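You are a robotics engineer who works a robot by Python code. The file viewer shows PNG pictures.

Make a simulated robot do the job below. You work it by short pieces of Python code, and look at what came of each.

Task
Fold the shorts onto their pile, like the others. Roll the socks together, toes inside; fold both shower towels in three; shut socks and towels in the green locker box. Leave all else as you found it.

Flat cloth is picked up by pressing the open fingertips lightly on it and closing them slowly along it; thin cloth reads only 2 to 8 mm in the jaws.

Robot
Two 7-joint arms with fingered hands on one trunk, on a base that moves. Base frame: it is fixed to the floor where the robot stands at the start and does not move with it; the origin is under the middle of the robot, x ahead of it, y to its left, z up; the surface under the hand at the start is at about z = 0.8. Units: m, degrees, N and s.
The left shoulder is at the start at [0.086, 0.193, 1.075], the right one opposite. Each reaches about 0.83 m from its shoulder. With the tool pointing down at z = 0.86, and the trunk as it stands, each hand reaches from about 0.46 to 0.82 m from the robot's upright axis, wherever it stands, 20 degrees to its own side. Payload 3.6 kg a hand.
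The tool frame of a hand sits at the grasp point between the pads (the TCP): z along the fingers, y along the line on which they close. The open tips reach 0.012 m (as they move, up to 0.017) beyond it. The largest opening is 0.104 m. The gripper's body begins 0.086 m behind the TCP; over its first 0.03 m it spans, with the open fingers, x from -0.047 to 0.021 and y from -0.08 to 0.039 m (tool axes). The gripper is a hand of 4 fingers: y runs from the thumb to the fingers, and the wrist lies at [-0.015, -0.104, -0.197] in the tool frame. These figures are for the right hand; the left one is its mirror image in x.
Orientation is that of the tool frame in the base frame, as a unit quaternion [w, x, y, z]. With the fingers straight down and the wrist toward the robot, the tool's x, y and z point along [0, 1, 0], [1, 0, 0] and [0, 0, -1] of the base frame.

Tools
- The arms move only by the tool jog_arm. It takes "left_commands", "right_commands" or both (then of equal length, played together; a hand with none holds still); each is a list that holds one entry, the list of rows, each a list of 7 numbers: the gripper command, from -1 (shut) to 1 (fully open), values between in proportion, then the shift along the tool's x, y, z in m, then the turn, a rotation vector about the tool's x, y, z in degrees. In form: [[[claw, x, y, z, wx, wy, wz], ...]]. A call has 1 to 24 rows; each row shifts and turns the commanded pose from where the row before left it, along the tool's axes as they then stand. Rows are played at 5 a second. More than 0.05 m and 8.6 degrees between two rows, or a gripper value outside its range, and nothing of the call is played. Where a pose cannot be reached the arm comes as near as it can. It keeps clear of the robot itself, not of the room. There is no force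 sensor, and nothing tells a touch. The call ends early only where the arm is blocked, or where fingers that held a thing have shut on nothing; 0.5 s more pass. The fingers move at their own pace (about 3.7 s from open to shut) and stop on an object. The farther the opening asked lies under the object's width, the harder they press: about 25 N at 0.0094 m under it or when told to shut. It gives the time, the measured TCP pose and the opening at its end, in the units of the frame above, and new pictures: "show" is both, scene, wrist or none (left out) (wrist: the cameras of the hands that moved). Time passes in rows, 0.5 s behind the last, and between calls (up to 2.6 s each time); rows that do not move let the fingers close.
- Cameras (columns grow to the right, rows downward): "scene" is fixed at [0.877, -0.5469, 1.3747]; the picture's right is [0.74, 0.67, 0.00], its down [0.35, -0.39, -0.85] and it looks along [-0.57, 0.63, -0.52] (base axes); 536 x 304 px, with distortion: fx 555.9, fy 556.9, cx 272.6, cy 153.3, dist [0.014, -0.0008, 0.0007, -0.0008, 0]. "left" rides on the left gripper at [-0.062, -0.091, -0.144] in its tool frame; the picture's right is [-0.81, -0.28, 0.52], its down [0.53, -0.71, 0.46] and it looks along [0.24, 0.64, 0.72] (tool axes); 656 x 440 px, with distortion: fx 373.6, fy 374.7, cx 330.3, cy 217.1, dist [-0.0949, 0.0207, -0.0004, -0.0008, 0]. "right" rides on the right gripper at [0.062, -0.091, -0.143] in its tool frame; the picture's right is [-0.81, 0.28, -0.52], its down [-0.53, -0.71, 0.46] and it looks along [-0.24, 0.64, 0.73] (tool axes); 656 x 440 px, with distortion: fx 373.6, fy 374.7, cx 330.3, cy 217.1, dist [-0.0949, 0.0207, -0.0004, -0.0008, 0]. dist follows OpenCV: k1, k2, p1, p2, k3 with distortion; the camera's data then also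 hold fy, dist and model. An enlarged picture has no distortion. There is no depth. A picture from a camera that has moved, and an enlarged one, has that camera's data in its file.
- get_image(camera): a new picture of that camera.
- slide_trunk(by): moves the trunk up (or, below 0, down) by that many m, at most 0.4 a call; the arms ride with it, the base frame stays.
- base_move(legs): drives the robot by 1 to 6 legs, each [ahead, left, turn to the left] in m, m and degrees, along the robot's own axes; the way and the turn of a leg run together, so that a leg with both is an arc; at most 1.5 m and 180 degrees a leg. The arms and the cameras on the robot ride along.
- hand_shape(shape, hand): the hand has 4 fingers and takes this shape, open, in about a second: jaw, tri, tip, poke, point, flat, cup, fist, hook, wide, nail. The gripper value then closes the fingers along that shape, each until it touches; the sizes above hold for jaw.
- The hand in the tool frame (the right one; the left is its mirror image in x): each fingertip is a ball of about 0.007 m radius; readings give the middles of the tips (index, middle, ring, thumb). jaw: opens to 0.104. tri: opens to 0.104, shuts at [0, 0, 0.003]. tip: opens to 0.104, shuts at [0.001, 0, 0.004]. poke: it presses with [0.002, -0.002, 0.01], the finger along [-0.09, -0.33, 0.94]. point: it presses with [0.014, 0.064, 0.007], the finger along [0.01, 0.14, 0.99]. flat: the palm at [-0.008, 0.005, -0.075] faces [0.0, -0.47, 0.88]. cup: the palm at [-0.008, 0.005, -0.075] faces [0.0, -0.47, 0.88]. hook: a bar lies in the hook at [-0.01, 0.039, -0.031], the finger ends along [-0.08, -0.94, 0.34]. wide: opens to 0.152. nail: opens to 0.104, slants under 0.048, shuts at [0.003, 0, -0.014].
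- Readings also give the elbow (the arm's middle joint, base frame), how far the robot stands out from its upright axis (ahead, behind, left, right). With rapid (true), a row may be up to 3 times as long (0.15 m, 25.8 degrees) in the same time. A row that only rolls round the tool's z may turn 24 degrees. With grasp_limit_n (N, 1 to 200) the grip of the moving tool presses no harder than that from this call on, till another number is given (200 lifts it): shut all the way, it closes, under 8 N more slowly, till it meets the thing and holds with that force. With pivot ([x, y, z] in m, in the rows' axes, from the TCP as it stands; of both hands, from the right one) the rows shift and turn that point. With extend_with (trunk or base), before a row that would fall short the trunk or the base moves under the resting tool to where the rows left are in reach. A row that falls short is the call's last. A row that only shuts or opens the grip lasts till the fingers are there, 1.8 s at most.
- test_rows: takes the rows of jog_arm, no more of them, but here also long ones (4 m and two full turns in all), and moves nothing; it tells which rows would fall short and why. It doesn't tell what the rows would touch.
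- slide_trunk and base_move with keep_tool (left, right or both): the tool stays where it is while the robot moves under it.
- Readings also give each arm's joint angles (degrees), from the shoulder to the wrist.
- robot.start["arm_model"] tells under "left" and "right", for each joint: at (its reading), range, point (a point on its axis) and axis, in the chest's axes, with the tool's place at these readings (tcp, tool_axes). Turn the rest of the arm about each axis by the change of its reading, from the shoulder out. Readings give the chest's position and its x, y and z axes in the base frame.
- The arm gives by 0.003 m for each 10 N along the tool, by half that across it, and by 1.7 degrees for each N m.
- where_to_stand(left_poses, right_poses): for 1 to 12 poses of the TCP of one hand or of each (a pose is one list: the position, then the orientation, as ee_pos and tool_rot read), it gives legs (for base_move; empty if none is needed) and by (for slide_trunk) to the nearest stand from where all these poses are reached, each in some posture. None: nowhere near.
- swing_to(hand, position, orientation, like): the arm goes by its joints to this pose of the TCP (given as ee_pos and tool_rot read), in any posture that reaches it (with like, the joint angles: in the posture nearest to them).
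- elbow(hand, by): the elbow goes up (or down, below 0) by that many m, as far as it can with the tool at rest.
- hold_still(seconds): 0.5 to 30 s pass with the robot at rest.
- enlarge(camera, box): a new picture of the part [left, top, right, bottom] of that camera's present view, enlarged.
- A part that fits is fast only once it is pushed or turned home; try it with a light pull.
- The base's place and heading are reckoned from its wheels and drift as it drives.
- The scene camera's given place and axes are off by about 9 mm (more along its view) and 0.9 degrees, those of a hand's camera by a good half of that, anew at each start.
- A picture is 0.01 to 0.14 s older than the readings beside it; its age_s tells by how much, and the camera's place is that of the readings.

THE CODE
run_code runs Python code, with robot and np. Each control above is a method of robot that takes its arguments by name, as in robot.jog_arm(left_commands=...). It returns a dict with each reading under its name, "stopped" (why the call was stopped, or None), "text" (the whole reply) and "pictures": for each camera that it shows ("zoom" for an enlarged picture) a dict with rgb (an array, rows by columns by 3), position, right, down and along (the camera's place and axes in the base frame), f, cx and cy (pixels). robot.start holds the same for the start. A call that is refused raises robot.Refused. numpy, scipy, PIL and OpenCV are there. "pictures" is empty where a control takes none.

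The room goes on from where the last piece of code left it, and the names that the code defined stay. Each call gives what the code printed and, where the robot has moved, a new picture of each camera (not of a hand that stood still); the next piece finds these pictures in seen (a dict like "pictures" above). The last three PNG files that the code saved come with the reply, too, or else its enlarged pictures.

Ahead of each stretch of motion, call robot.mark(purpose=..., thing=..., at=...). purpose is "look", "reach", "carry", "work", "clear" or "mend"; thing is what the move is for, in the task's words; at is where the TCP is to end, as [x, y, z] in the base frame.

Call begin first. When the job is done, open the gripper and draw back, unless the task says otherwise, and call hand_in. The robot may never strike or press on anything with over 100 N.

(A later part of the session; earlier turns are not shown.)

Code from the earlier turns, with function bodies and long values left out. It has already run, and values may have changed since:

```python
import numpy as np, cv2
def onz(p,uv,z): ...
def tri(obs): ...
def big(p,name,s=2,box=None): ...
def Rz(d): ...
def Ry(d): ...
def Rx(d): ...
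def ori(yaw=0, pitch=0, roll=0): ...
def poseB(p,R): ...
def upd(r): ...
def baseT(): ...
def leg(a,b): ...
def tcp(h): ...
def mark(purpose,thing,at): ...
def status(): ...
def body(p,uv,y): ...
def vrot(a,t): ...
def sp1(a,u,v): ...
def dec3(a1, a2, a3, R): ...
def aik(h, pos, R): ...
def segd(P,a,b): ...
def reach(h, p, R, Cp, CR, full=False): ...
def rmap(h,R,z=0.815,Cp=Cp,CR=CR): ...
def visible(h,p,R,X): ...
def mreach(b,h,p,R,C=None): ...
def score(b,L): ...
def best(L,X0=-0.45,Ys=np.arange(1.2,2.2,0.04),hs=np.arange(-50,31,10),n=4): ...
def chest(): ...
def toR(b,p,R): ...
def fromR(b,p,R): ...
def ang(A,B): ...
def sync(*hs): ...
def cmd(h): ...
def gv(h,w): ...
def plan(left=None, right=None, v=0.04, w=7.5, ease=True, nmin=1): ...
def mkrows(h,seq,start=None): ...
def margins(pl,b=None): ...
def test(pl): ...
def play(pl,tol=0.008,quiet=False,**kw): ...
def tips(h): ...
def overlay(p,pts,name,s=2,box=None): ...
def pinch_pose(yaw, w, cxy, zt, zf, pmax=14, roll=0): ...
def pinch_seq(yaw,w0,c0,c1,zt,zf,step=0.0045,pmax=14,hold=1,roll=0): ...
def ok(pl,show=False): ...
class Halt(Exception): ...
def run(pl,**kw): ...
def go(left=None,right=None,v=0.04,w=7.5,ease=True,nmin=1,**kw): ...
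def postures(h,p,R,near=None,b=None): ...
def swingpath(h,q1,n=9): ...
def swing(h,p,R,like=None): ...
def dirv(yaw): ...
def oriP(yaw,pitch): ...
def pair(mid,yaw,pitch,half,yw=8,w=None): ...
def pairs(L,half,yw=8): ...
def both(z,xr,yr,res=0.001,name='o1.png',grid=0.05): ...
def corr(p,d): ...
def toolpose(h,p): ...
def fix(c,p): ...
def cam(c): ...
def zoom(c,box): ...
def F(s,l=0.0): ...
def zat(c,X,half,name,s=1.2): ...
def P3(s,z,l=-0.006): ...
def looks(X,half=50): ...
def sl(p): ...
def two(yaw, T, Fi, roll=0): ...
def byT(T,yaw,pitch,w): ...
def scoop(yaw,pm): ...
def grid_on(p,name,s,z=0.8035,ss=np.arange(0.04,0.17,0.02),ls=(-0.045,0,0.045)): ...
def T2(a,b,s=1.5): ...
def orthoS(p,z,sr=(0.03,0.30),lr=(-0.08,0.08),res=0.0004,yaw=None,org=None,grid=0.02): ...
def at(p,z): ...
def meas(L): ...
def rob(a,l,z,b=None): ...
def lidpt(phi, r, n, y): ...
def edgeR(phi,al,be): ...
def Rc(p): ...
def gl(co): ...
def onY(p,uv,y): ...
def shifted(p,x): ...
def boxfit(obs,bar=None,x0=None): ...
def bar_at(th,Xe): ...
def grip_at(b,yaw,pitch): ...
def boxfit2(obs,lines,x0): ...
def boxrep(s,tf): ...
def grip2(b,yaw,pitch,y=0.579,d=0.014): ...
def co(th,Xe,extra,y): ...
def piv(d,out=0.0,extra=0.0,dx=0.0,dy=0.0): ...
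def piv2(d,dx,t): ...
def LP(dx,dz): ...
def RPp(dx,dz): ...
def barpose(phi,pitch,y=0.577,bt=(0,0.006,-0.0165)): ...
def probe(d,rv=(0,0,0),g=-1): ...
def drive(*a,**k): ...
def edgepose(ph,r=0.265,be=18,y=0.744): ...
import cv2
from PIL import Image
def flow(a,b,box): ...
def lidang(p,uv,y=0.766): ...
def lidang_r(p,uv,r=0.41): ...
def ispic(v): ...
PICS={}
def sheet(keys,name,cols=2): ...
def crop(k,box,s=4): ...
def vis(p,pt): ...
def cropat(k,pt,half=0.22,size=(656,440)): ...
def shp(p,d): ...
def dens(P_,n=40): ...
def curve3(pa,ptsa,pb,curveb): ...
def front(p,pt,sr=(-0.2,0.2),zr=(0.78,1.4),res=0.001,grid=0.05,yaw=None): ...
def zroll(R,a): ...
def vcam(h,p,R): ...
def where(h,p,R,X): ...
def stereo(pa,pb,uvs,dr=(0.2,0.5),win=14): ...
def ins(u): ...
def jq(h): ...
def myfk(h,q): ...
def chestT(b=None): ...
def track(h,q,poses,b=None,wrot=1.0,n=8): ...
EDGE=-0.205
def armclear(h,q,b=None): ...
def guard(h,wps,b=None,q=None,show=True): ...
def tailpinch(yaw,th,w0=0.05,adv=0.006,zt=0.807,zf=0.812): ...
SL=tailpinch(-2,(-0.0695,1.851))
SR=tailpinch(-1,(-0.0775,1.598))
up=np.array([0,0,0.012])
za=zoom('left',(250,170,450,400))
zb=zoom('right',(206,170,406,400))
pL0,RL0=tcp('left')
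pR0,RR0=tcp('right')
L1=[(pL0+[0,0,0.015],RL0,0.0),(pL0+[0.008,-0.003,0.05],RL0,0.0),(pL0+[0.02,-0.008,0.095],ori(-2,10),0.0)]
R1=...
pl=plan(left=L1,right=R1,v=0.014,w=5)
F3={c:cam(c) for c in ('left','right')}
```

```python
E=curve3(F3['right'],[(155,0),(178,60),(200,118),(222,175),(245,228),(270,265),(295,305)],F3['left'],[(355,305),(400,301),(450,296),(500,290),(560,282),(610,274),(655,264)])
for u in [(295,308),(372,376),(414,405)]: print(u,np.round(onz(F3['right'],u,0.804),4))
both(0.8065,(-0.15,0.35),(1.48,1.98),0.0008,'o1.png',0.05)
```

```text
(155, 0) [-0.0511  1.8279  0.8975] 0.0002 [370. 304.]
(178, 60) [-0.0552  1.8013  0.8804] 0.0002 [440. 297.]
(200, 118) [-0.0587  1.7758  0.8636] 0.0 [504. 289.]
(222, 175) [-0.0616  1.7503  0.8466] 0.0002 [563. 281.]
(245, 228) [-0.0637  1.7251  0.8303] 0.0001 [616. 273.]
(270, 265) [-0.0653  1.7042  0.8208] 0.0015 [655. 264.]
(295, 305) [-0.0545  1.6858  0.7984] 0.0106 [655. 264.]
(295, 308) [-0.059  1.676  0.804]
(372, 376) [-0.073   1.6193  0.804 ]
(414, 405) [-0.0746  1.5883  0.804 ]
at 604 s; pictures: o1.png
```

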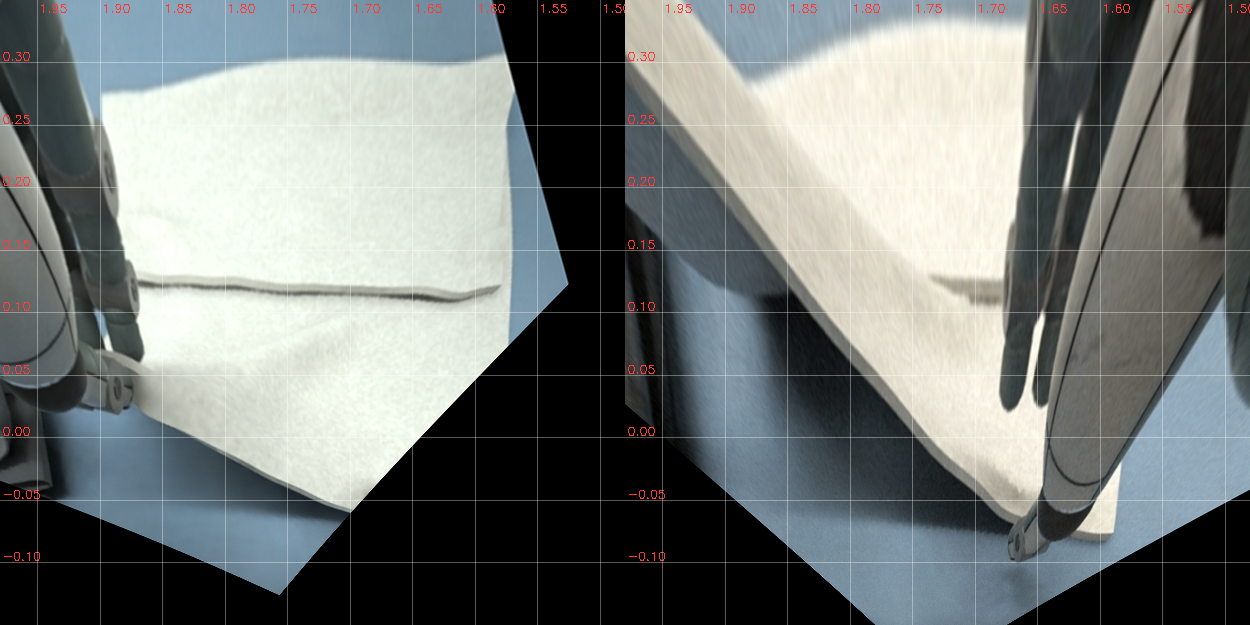

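```python
def byThumb(th,R,w): return np.array(th)-R@np.array([0,-(w/2+0.0075),0.003]),R,w
Rq=ori(6,35)
R1=[byThumb((-0.085,1.722,0.8115),Rq,0.044),byThumb((-0.047,1.722,0.8095),Rq,0.044),byThumb((-0.050,1.67,0.8093),Rq,0.04),byThumb((-0.055,1.612,0.8093),ori(2,35),0.036)]
guard('right',R1)
pl=plan(right=R1,v=0.011,w=5)
if ok(pl,True):
    mark('reach','white shower towel',R1[-1][0]); run(pl)
print(tips('right'))
zb=zoom('right',(206,170,436,420)); big(zb,'a.png',1.3)
```

```text
right clear [np.float64(0.137), np.float64(0.131), np.float64(0.13), np.float64(0.133)] margin [19, 26, 20, 16] last q [ 90.  49. -83. 128. -11. -75.  87.] [-0.322  1.316  0.952]
right 20 rows, margins [10, 12, 14, 16, 18, 19, 22, 24, 25, 25, 24, 22, 21, 20, 19, 18, 18, 17, 16, 16]
right at [-0.0347  1.6131  0.8268] err [1.1 0.4 0.4] mm 0.3 deg, width 0.0359
[[-0.0117  1.6202  0.8379]
 [-0.0122  1.6035  0.8381]
 [-0.0118  1.585   0.842 ]
 [-0.053   1.6124  0.8101]]
at 608 s; pictures: scene, right, a.png
```

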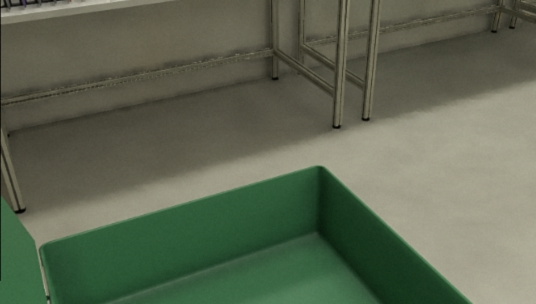

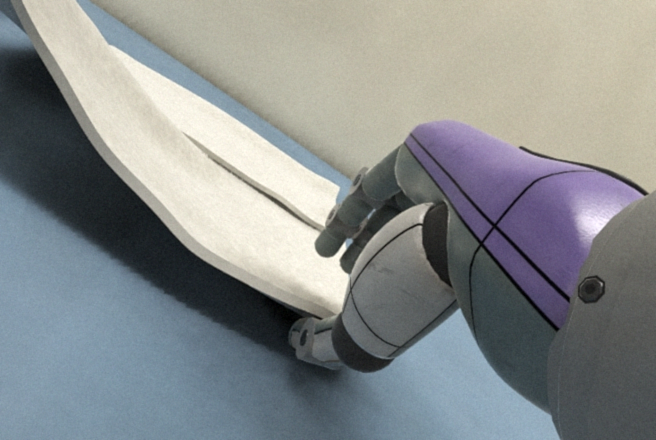

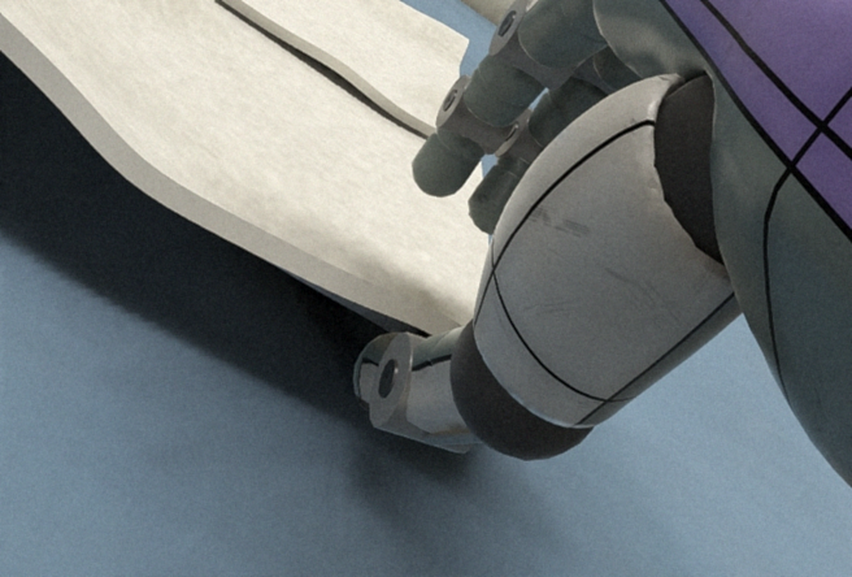

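```python
Rq=ori(2,33)
R1=[byThumb((-0.052,1.607,0.812),Rq,0.02),byThumb((-0.050,1.605,0.816),Rq,0.004)[:2]+(0.0,)]
pl=plan(right=R1,v=0.004,nmin=9)
if ok(pl): run(pl,grasp_limit_n=10)
print(tips('right'))
zb=zoom('right',(206,170,436,420)); big(zb,'a.png',1.3)
```

```text
right at [-0.0426  1.6052  0.8242] err [1.1 0.  0.5] mm 0.3 deg, width 0.002
[[-0.033   1.6106  0.8255]
 [-0.0325  1.5942  0.8257]
 [-0.0388  1.5771  0.8272]
 [-0.046   1.6055  0.8182]]
at 611 s; pictures: scene, right, a.png
```

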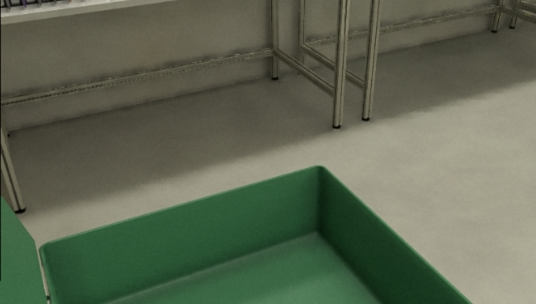

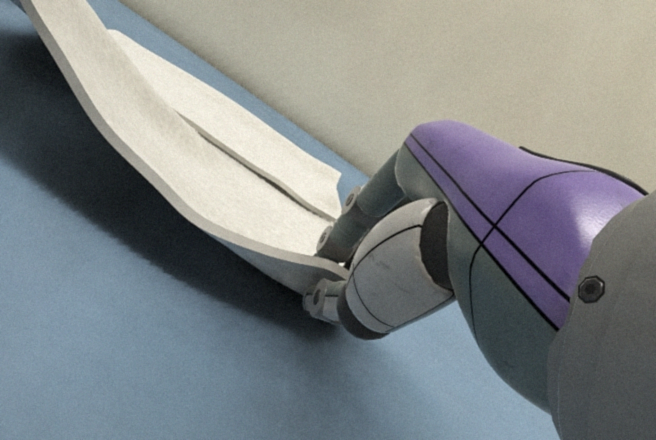

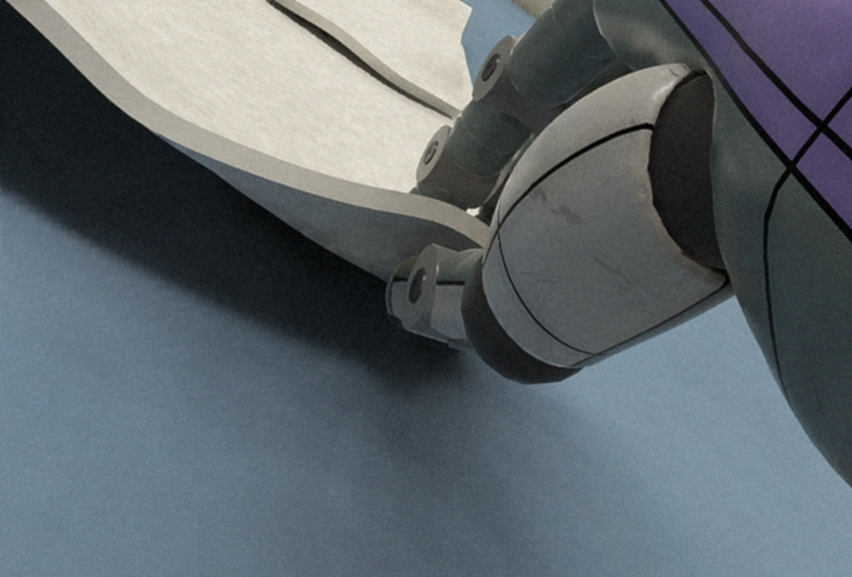

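```python
PILE=(np.array([-0.07,1.935,0.8]),np.array([0.21,2.27,0.866]))
def armclear(h,q,b=None):
    o,Rc_=chestT(b); pp,RR_,P,A=myfk(h,q); E=o+Rc_@P[3]; Wr=o+Rc_@P[5]; S=o+Rc_@P[1]
    pts=np.vstack([np.linspace(E,Wr,8),np.linspace(S,E,5)])
    d=np.hypot(np.maximum(EDGE-pts[:,0],0),np.maximum(pts[:,2]-0.8015,0))
    d2=np.linalg.norm(np.maximum(np.maximum(PILE[0]-pts,pts-PILE[1]),0),axis=1)
    return float(min(d.min(),d2.min())),E
Yr,Yl=1.603,1.853
L1=[(np.array([-0.012,Yl,0.91]),ori(-2,2),0.0)]; R1=[(np.array([-0.03,Yr,0.865]),ori(0,18),0.0),(np.array([-0.012,Yr,0.91]),ori(-1,2),0.0)]
_,ql=guard('left',L1); _,qr=guard('right',R1)
b2=(-0.43,1.73,0)
L2=[(np.array([x,Yl,z]),ori(-2,p),0.0) for x,z,p in [(0.152,0.91,2),(0.20,0.868,-8),(0.243,0.832,-18)]]
R2=[(np.array([x,Yr,z]),ori(-1,p),0.0) for x,z,p in [(0.152,0.91,2),(0.20,0.868,-8),(0.247,0.832,-18)]]
guard('left',L2,b2,ql); guard('right',R2,b2,qr)
print([round(mreach(b2,'right',np.array([0.255,Yr,0.83]),ori(0,p))) for p in (-10,-15,-20,-25,-30)])
```

```text
left clear [0.147] margin [13] last q [  89.   30.  -38.  111.   35. -102.   43.] [-0.266  2.059  0.936]
right clear [0.208, 0.24] margin [19, 27] last q [112.  42. -70. 110.  50. -88.  63.] [-0.263  1.346  1.034]
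left clear [0.077, 0.082, 0.115] margin [13, 18, 24] last q [102.  14. -43.  58.  40. -91.  24.] [-0.053  1.977  0.979]
right clear [0.232, 0.227, 0.226] margin [27, 32, 34] last q [113.  21. -72.  57.  63. -81.  35.] [-0.045  1.451  1.029]
[47, 45, 40, 32, -99]
at 611 s; pictures: none, as the robot has not moved
```

```python
mark('work','white shower towel',(0.245,1.73,0.832))
r=upd(robot.elbow(hand='left',by=0.08)); print(r['stopped']); sync('left'); status()
L1=[(np.array([-0.022,1.847,0.908]),ori(-2,6),0.0),(np.array([-0.012,Yl,0.91]),ori(-2,2),0.0)]
c1,ql=guard('left',L1); c2,_=guard('left',L2,b2,ql)
pl=plan(left=L1,right=R1,v=0.016,w=6)
if min(c1,c2)>0.10 and ok(pl):
    run(pl); drive(b2)
    status()
    both(0.812,(0.0,0.4),(1.48,1.98),0.0008,'o1.png',0.05)
```

```text
None
t 612.2 base [-0.5943  1.7307 -0.4   ] chest [-0.5255  1.7264  1.0869] trunk [-0.306, 0.23]
left [-0.0338  1.8433  0.9069] z [ 0.1728 -0.0091 -0.9849] y [ 0.9843 -0.0359  0.173 ] w 0.0094 q [100.2, 43.7, -60.3, 122.0, 38.2, -89.7, 62.8] elb [-0.2796  2.116   0.991 ]
right [-0.0425  1.6052  0.8242] z [ 0.5417  0.0186 -0.8403] y [0.8397 0.0338 0.542 ] w 0.0027 q [89.7, 51.0, -82.3, 129.0, -8.1, -75.0, 85.9] elb [-0.3274  1.309   0.956 ]
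left clear [0.206, 0.211] margin [25, 24] last q [104.  41. -59. 111.  47. -91.  56.] [-0.265  2.103  1.003]
left clear [0.14, 0.133, 0.145] margin [24, 28, 31] last q [109.  20. -63.  58.  57. -84.  30.] [-0.05   2.     1.011]
left at [-0.012   1.8528  0.9103] err [-0.  -0.2  0.3] mm 0.2 deg, width 0.009
right at [-0.011   1.6035  0.9105] err [1.  0.5 0.5] mm 0.1 deg, width 0.0027
legs [[0.164, -0.0, 0.4]] base [-0.4336  1.7264  0.2   ]
t 616.2 base [-0.4336  1.7264  0.2   ] chest [-0.3616  1.726   1.0873] trunk [-0.306, 0.23]
left [0.1512 1.8549 0.91  ] z [ 0.0388 -0.0018 -0.9992] y [ 0.9989 -0.0272  0.0388] w 0.009 q [104.2, 40.9, -59.7, 110.9, 47.3, -90.3, 56.1] elb [-0.104   2.1043  1.005 ]
right [0.1535 1.6052 0.9098] z [ 0.0365  0.0001 -0.9993] y [ 0.9993 -0.0128  0.0365] w 0.0027 q [111.8, 41.6, -69.6, 110.1, 49.9, -87.7, 63.2] elb [-0.0966  1.3472  1.033 ]
at 617 s; pictures: scene, right, left, o1.png
```

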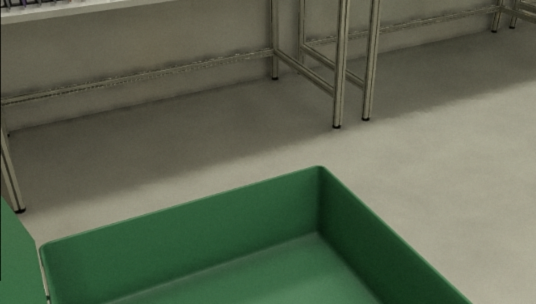

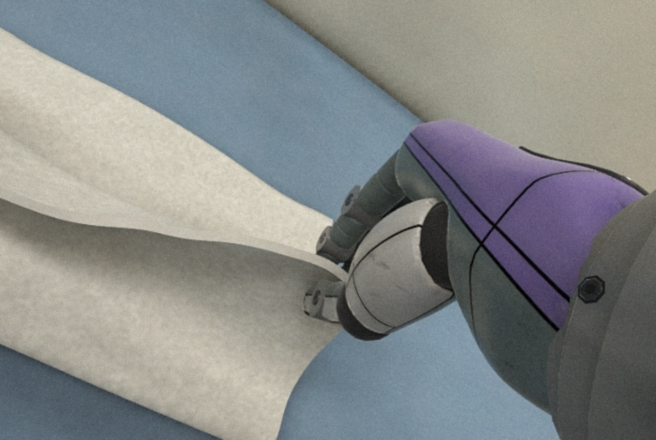

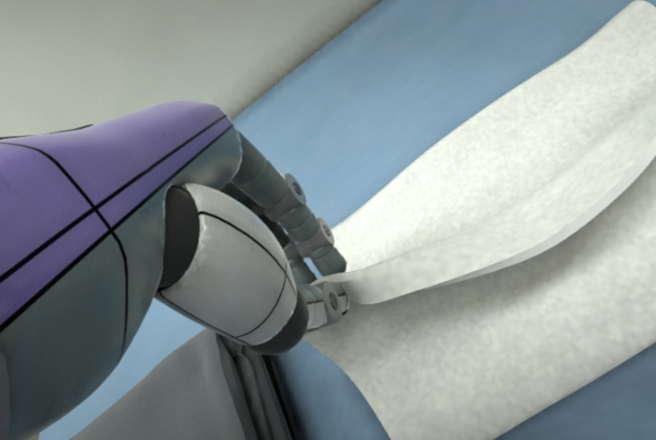

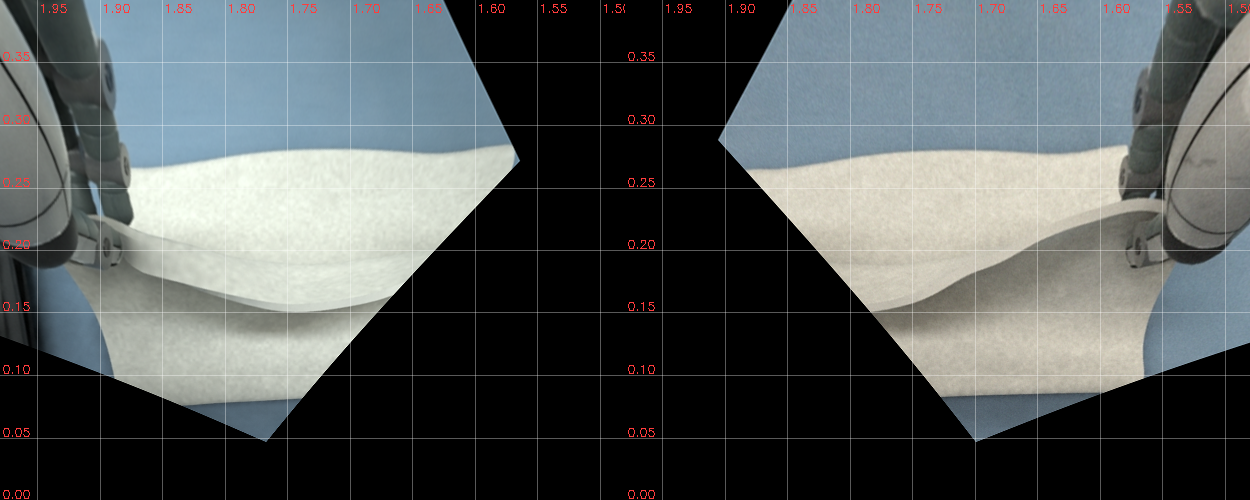

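```python
Yr,Yl=1.603,1.857
L2=[(np.array([x,Yl,z]),ori(-2,p),0.0) for x,z,p in [(0.198,0.875,-10),(0.238,0.836,-24)]]
R2=[(np.array([x,Yr,z]),ori(-1,p),0.0) for x,z,p in [(0.205,0.875,-10),(0.252,0.836,-24)]]
guard('left',L2); guard('right',R2)
pl=plan(left=L2,right=R2,v=0.012,w=4)
if ok(pl,True): run(pl)
both(0.818,(0.0,0.4),(1.48,1.98),0.0008,'o1.png',0.05)
```

```text
left clear [0.143, 0.159] margin [27, 28] last q [112.  16. -63.  49.  60. -87.  25.] [-0.043  1.981  1.025]
right clear [0.231, 0.241] margin [30, 32] last q [116.  13. -71.  40.  66. -83.  26.] [-0.036  1.492  1.043]
left 12 rows, margins [35, 39, 39, 40, 41, 42, 42, 41, 42, 42, 42, 41]
right 12 rows, margins [35, 38, 38, 39, 40, 42, 41, 41, 42, 41, 39, 36]
left at [0.2378 1.857  0.836 ] err [-0.2  0.  -0. ] mm 0.1 deg, width 0.0062
right at [0.2513 1.6038 0.8365] err [-0.7  0.8  0.5] mm 0.3 deg, width 0.0027
at 620 s; pictures: scene, right, left, o1.png
```

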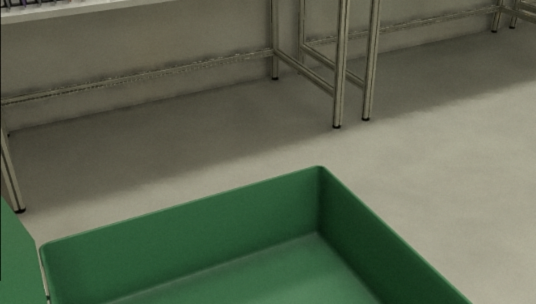

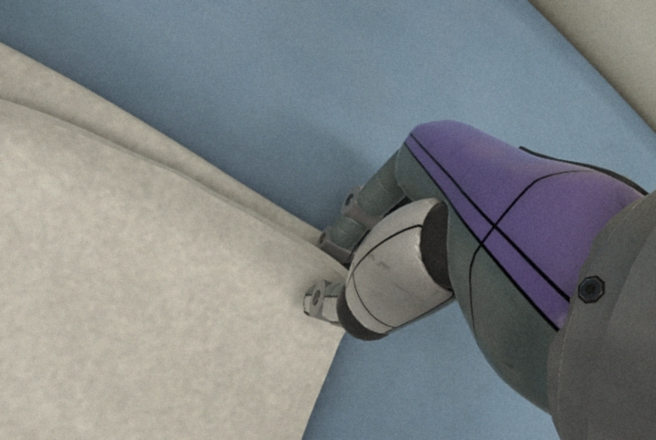

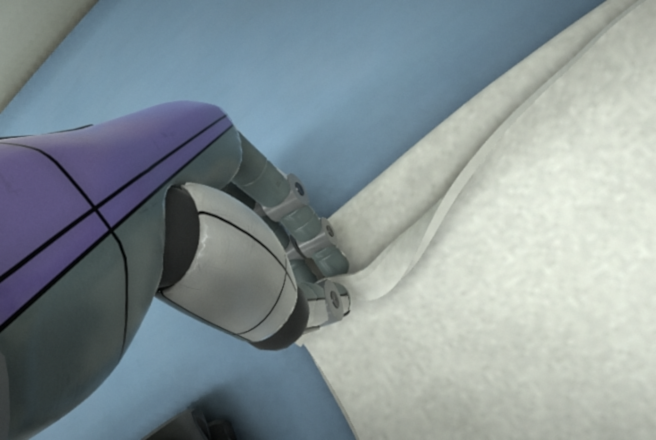

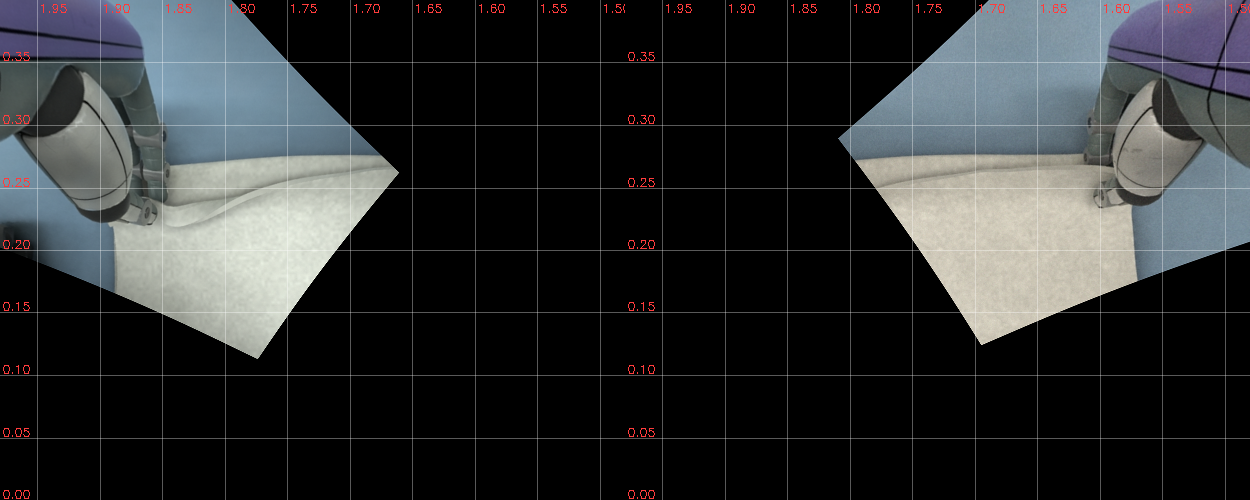

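```python
print(tips('left')[3],tips('right')[3])
L3=[byThumb((0.232,Yl,0.834),ori(-2,-18),0.022),byThumb((0.252,Yl,0.834),ori(-2,-10),0.036),byThumb((0.258,Yl,0.865),ori(-2,-3),0.04),(np.array([0.23,Yl,0.93]),ori(-2,-3),0.045)]
R3=[byThumb((0.247,Yr,0.835),ori(-1,-18),0.022),byThumb((0.258,Yr,0.836),ori(-1,-10),0.036),byThumb((0.262,Yr,0.865),ori(-1,-3),0.04),(np.array([0.23,Yr,0.93]),ori(-1,-3),0.045)]
guard('left',L3); guard('right',R3)
pa=plan(left=L3[:2],right=R3[:2],v=0.005,w=3)
if ok(pa,True):
    mark('clear','white shower towel',R3[-1][0]); run(pa)
    L3[-1]=(np.array([0.16,Yl,0.93]),ori(-2,0),0.05); R3[-1]=(np.array([0.16,Yr,0.93]),ori(-1,0),0.05)
    pb=plan(left=L3[2:],right=R3[2:],v=0.025)
    if ok(pb): run(pb)
both(0.816,(0.0,0.4),(1.48,1.98),0.0008,'o1.png',0.05)
```

```text
[0.2305 1.8559 0.8359] [0.2436 1.6036 0.8368]
left clear [0.15, 0.145, 0.147, 0.166] margin [32, 39, 40, 28] last q [112.  30. -60.  83.  52. -87.  41.] [-0.067  2.054  1.031]
right clear [0.231, 0.226, 0.232, 0.251] margin [36, 42, 43, 30] last q [117.  31. -69.  83.  56. -85.  48.] [-0.064  1.396  1.053]
left 11 rows, margins [41, 42, 43, 43, 44, 44, 44, 45, 45, 45, 44]
right 11 rows, margins [37, 37, 38, 39, 40, 40, 41, 41, 42, 42, 42]
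left at [0.2773 1.8558 0.8329] err [-0.3 -0.3  0.4] mm 0.2 deg, width 0.0359
right at [0.2827 1.6027 0.8347] err [-1.   0.2  0.2] mm 0.2 deg, width 0.0359
left at [0.1589 1.8575 0.9303] err [-1.1  0.5  0.3] mm 0.2 deg, width 0.0488
right at [0.1584 1.6033 0.9296] err [-1.6  0.3 -0.4] mm 0.1 deg, width 0.0488
at 626 s; pictures: scene, right, left, o1.png
```

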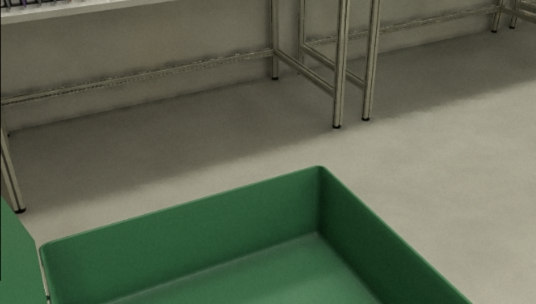

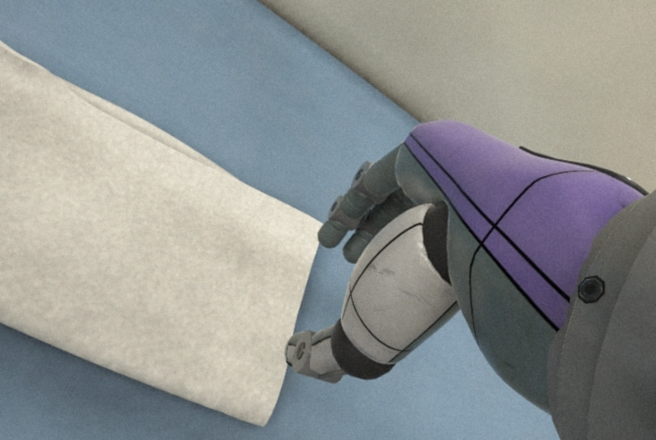

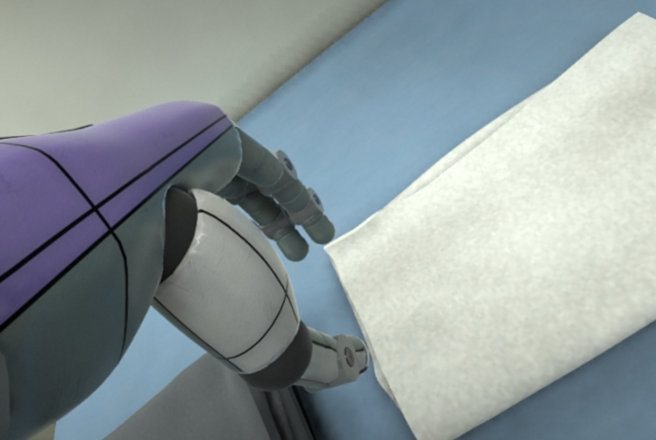

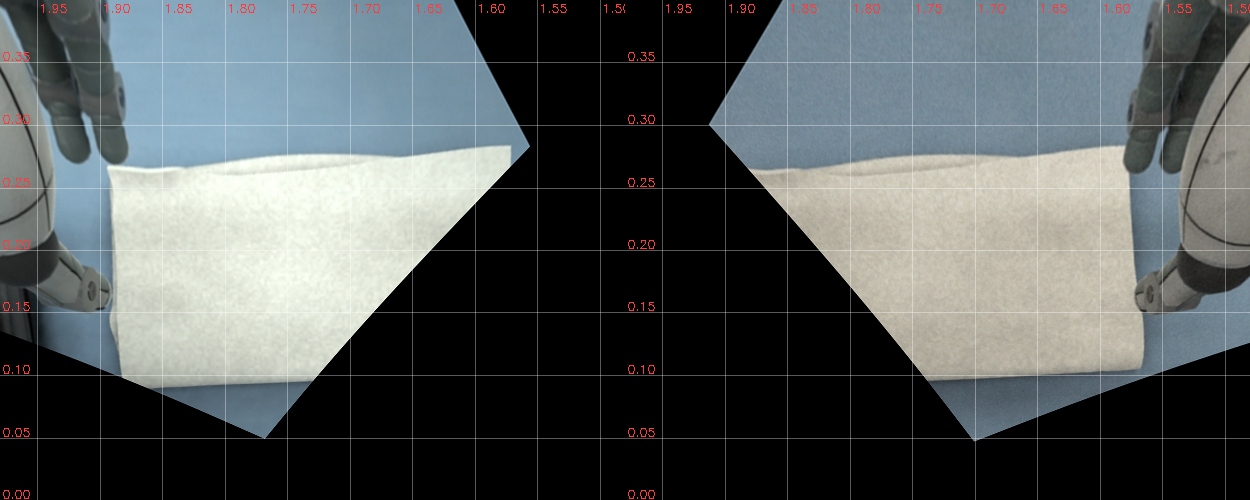

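```python
WF={c:cam(c) for c in ('left','right')}
mark('reach','red shower towel',(0.16,1.12,0.93))
drive((-0.44,1.12,0))
status()
D0={c:cam(c) for c in ('left','right')}
both(0.825,(0.15,0.6),(0.88,1.35),0.0007,'o1.png',0.05)
```

```text
legs [[-0.008, -0.606, 0.0]] base [-0.4434  1.1191 -0.1   ]
t 631.2 base [-0.4434  1.1191 -0.1   ] chest [-0.3753  1.1162  1.0867] trunk [-0.305, 0.231]
left [0.1459 1.2453 0.9306] z [-0.0006  0.004  -1.    ] y [ 0.9992 -0.0394 -0.0008] w 0.0488 q [108.1, 39.4, -59.3, 106.4, 51.8, -92.0, 53.1] elb [-0.1074  1.488   1.019 ]
right [0.1445 0.9915 0.9297] z [-0.0016 -0.0023 -1.    ] y [ 0.9998 -0.021  -0.0016] w 0.0488 q [115.9, 40.5, -69.9, 106.4, 54.9, -89.0, 61.2] elb [-0.105   0.7418  1.049 ]
at 631 s; pictures: scene, right, left, o1.png
```

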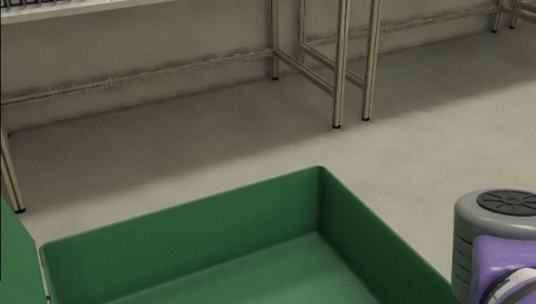

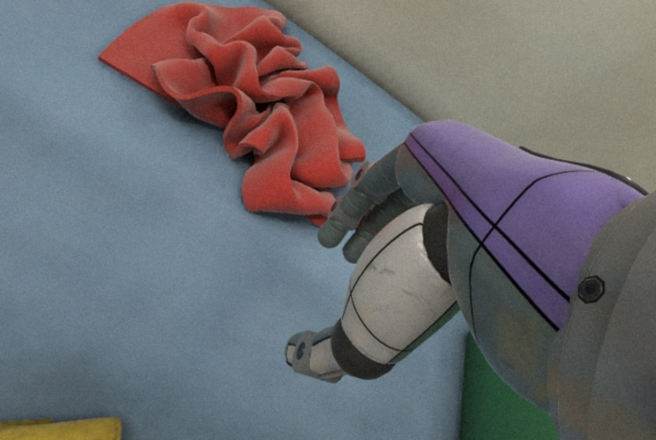

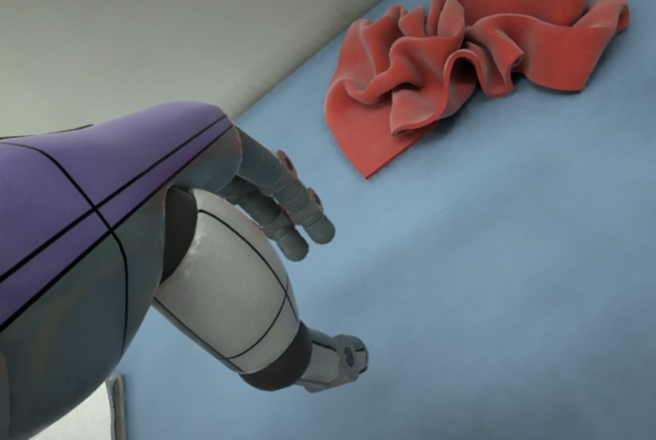

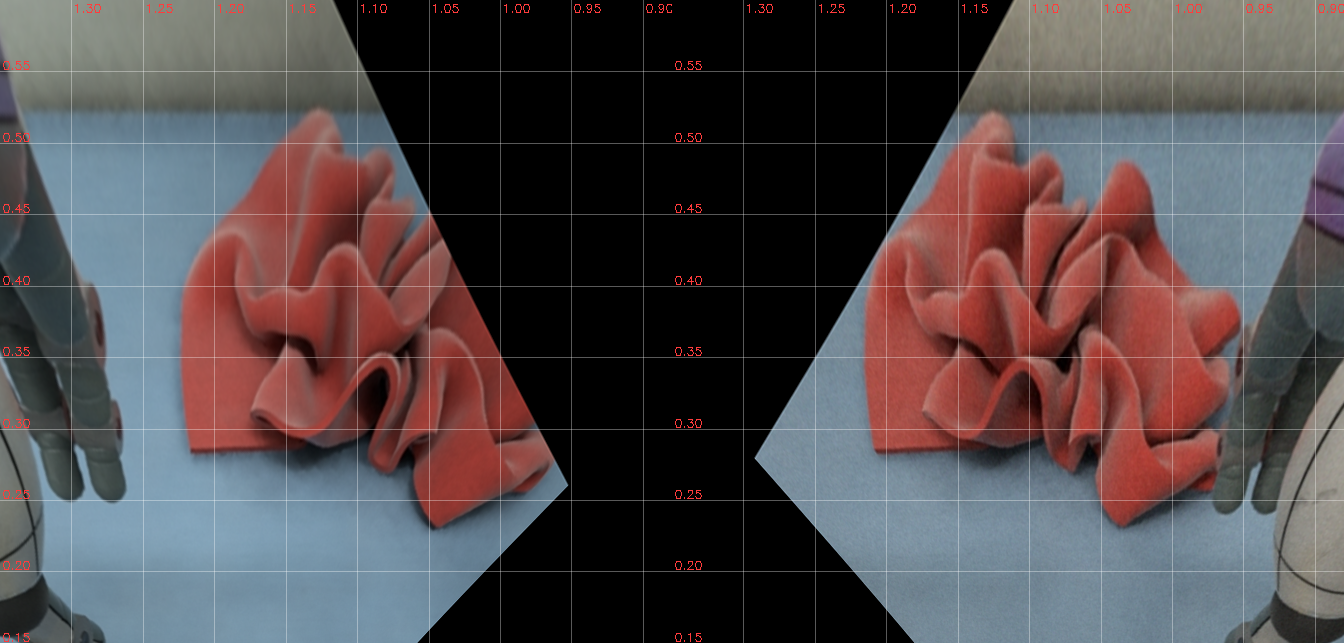

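```python
def gam(p,g=0.7,s=1.6):
    a=(p['rgb']/255.)**g*255; return cv2.resize(a.astype('uint8'),None,fx=s,fy=s,interpolation=cv2.INTER_CUBIC)
zRa=zoom('right',(90,0,380,240)); zLa=zoom('left',(315,0,645,200)); zRb=zoom('right',(210,110,370,240))
Image.fromarray(gam(zRa,0.7,2)).save('a.png'); Image.fromarray(gam(zLa,0.7,2)).save('b.png'); Image.fromarray(gam(zRb,0.7,1.6)).save('c.png')
```

```text
at 631 s; pictures: a.png, b.png, c.png
```

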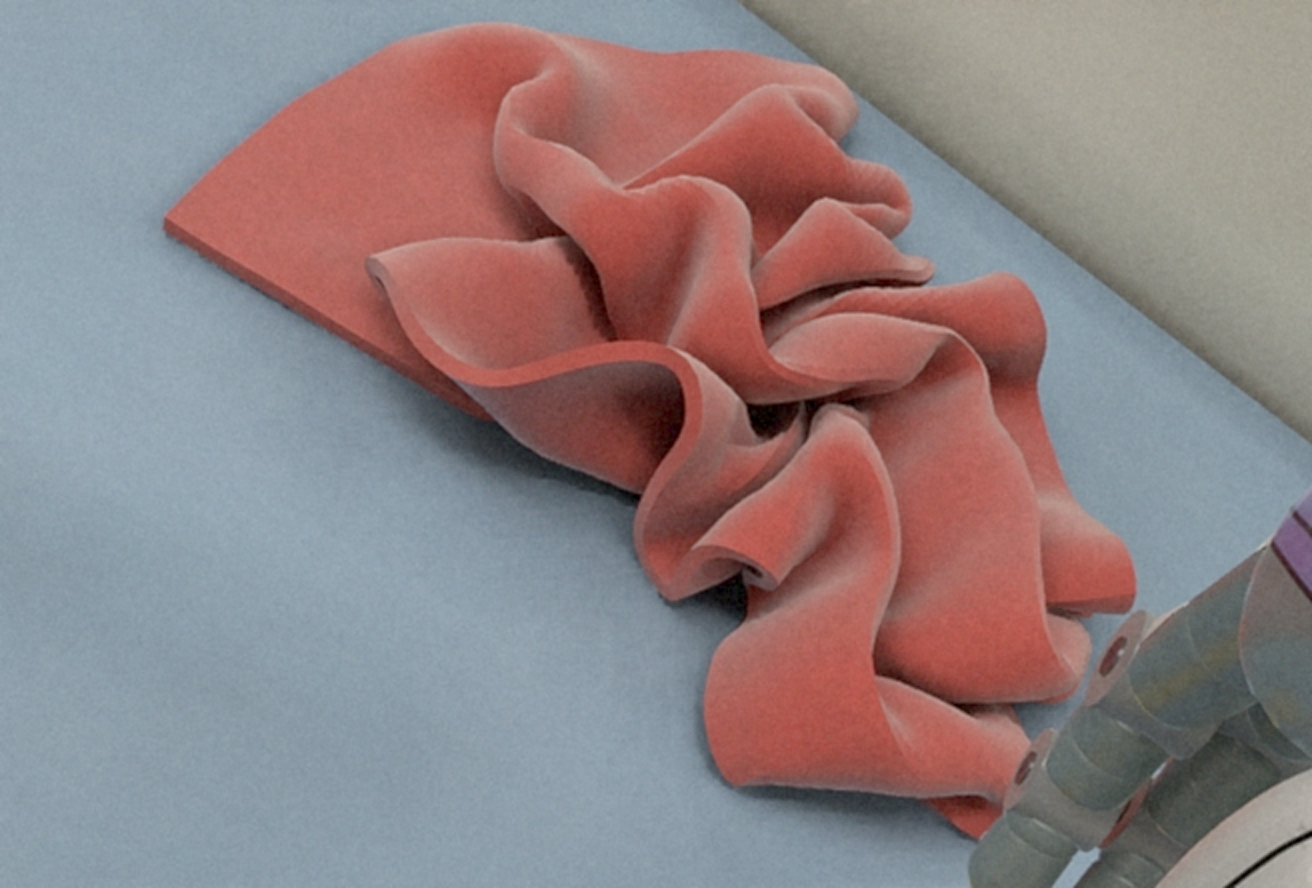

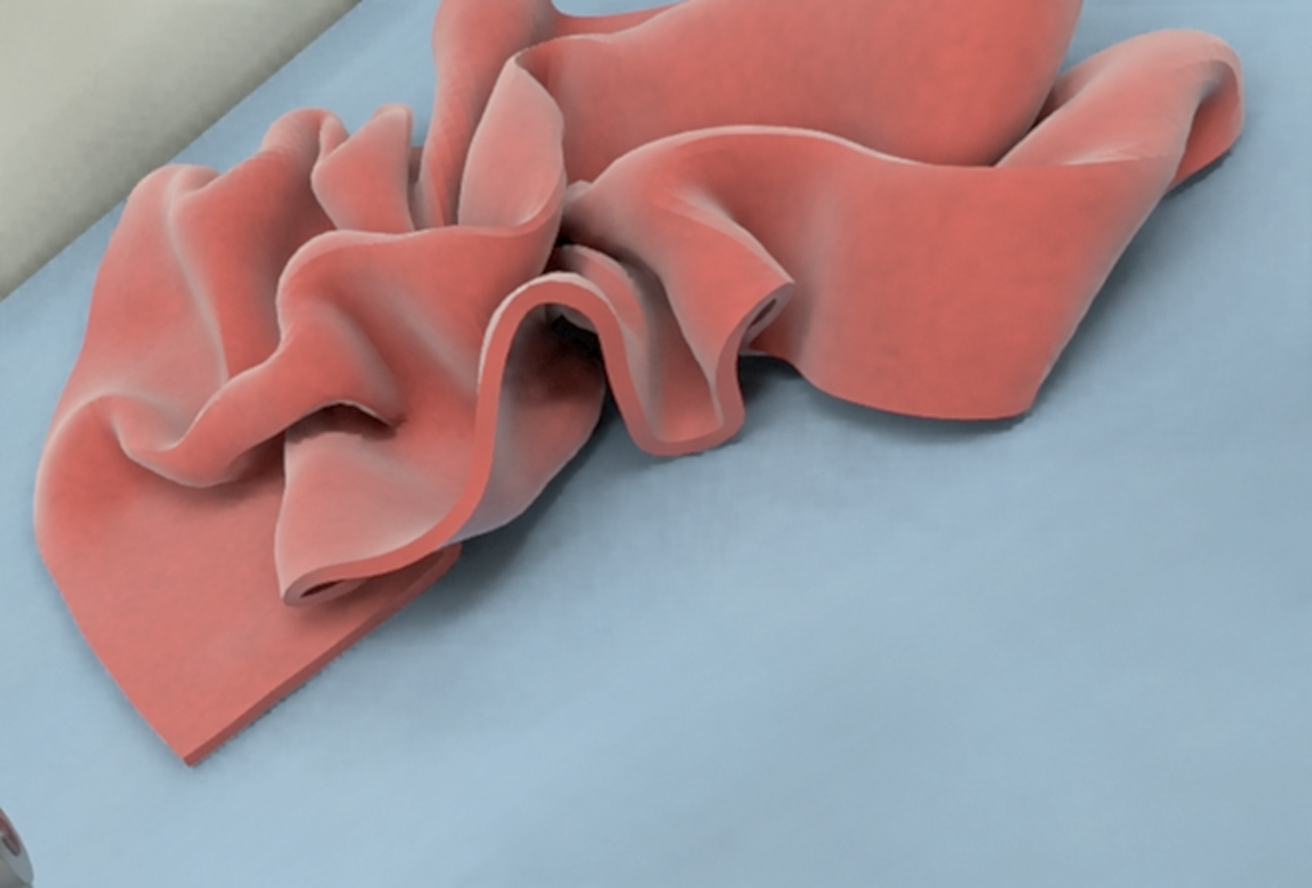

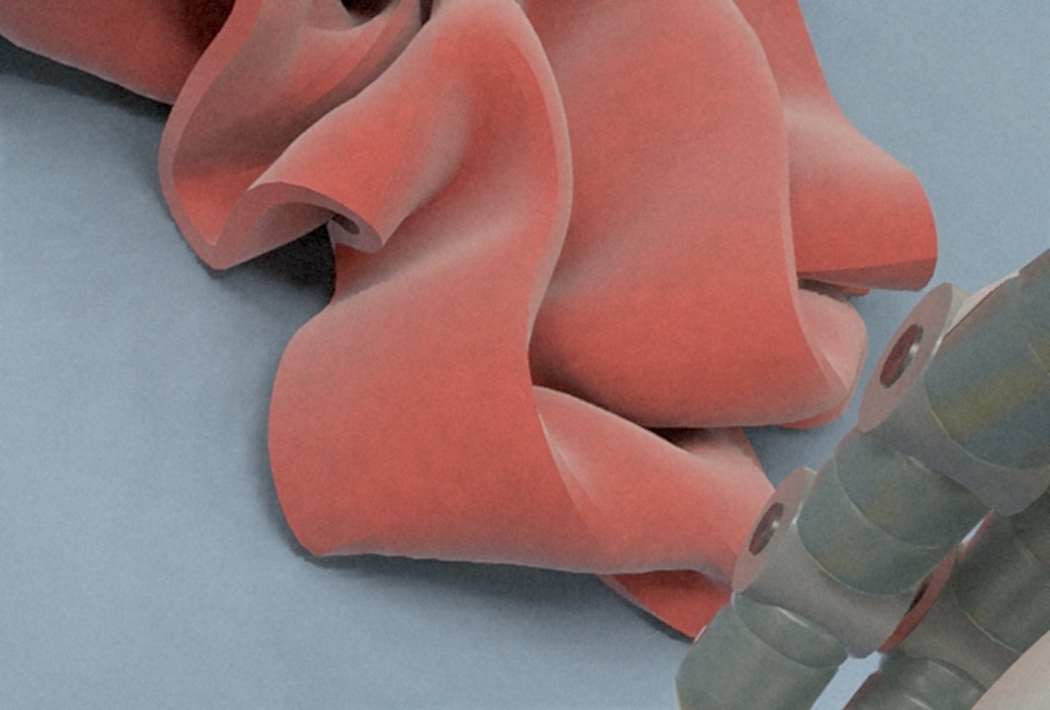

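```python
allp={}
for k,v in list(globals().items()):
    if ispic(v): allp[k]=v
    elif isinstance(v,dict) and k not in('PICS','allp','g'):
        for k2,v2 in v.items():
            if ispic(v2): allp[f'{k}[{k2}]']=v2
PICS.update(allp)
pt=(0.39,1.19,0.82); L_=[]
for k,v in allp.items():
    ok_,uv,d=vis(v,pt)
    if ok_ and v['position'][1]>1.25 and v['position'][0]>-0.4: L_.append((round(v['f']/d),k,uv,np.round(v['position'],2)))
for x in sorted(L_,key=lambda x:-x[0]): print(x)
```

```text
(705, 'A3[right]', array([395., 324.]), array([0.03, 1.26, 1.21]))
(593, 'A4[left]', array([  2., 412.]), array([-0.17,  1.38,  1.02]))
(593, 'WF[right]', array([567., 308.]), array([0.06, 1.67, 1.08]))
(584, 'F1[right]', array([569., 287.]), array([-0.06,  1.62,  0.99]))
(549, 'T1[right]', array([570., 294.]), array([-0.08,  1.65,  0.99]))
(498, 'F2[right]', array([564., 192.]), array([-0.16,  1.67,  1.  ]))
(479, 'A10[right]', array([550., 347.]), array([-0.18,  1.65,  1.09]))
(473, 'A23[left]', array([ 87., 279.]), array([-0.37,  1.25,  0.99]))
(461, 'A7[left]', array([ 58., 396.]), array([0.02, 1.89, 0.99]))
(450, 'F3[right]', array([554., 312.]), array([-0.24,  1.71,  0.92]))
(445, 'A11[right]', array([579., 293.]), array([-0.23,  1.65,  1.13]))
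(406, 'T1[left]', array([288., 226.]), array([-0.04,  2.  ,  0.93]))
(397, 'A12[right]', array([499., 259.]), array([-0.29,  1.68,  1.24]))
(377, 'A5[left]', array([182., 248.]), array([-0.18,  2.  ,  0.91]))
(377, 'H1[right]', array([493., 184.]), array([-0.38,  1.62,  1.28]))
(352, 'A14[right]', array([654., 413.]), array([-0.18,  2.01,  1.17]))
(349, 'A6[left]', array([208., 207.]), array([-0.2 ,  2.07,  0.99]))
(331, 'A13[right]', array([619., 429.]), array([-0.21,  2.06,  1.24]))
at 631 s; pictures: none, as the robot has not moved
```

```python
b3=(-0.43,1.27,-20)
L1=[(np.array([0.30,1.315,0.905]),ori(-55,22),0.05)]
print([round(mreach(b3,'left',np.array([0.39,1.215,0.83]),ori(y,p))) for y in (-40,-55,-70) for p in (30,40)])
guard('left',L1,b3)
mark('reach','red shower towel',L1[0][0])
drive(b3)
pl=plan(left=L1,v=0.03,w=7)
if ok(pl,True): run(pl)
status()
D1={c:cam(c) for c in ('left','right')}
```

```text
[54, 56, 30, 32, -99, -99]
left clear [0.198] margin [66] last q [ 94.  57. -47.  78.  96. -48. -29.] [-0.038  1.595  0.998]
legs [[-0.013, 0.152, -19.9]] base [ -0.4326   1.2627 -19.9   ]
left 8 rows, margins [37, 37, 39, 42, 47, 53, 61, 64]
left at [0.3006 1.3147 0.9055] err [ 0.6 -0.3  0.5] mm 0.4 deg, width 0.0488
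t 635.5 base [ -0.4325   1.2629 -19.9   ] chest [-0.3674  1.2406  1.0875] trunk [-0.305, 0.231]
left [0.3006 1.3147 0.9055] z [ 0.218  -0.3132 -0.9243] y [ 0.5313 -0.7564  0.3816] w 0.0488 q [92.0, 56.7, -44.9, 78.0, 95.6, -48.6, -30.1] elb [-0.0397  1.5914  0.994 ]
right [0.079  0.9462 0.9297] z [-0.002 -0.002 -1.   ] y [ 0.9329 -0.3602 -0.0012] w 0.0488 q [115.8, 40.5, -70.0, 106.4, 54.9, -88.9, 61.3] elb [-0.2419  0.7963  1.05  ]
at 635 s; pictures: scene, right, left
```

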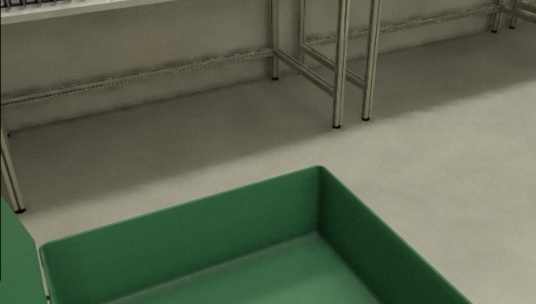

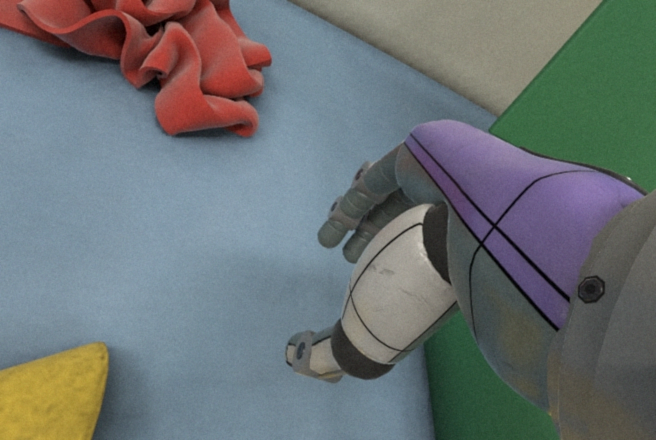

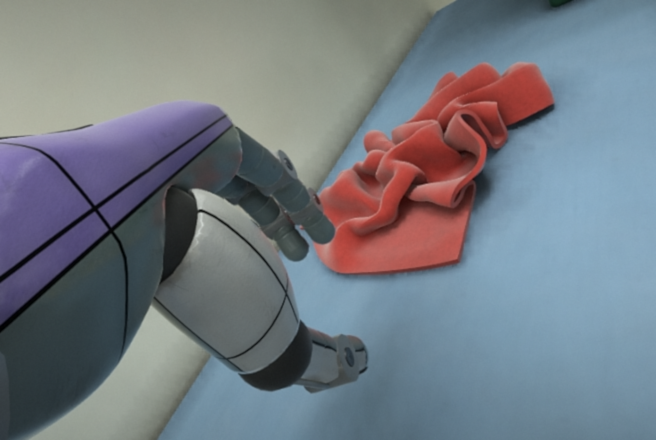

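```python
zLc=zoom('left',(280,150,500,300)); Image.fromarray(gam(zLc,0.7,2)).save('a.png')
zRc=zoom('right',(120,20,300,150)); Image.fromarray(gam(zRc,0.7,1.6)).save('b.png')
print(tri([(D1['left'],(459,260)),(D0['left'],(367,177)),(D0['right'],(98,58))]))
```

```text
(array([0.3009, 1.218 , 0.8065]), [0.0009528304859955572, 0.0014969305340238304, 0.0006710162282237453])
at 635 s; pictures: a.png, b.png
```

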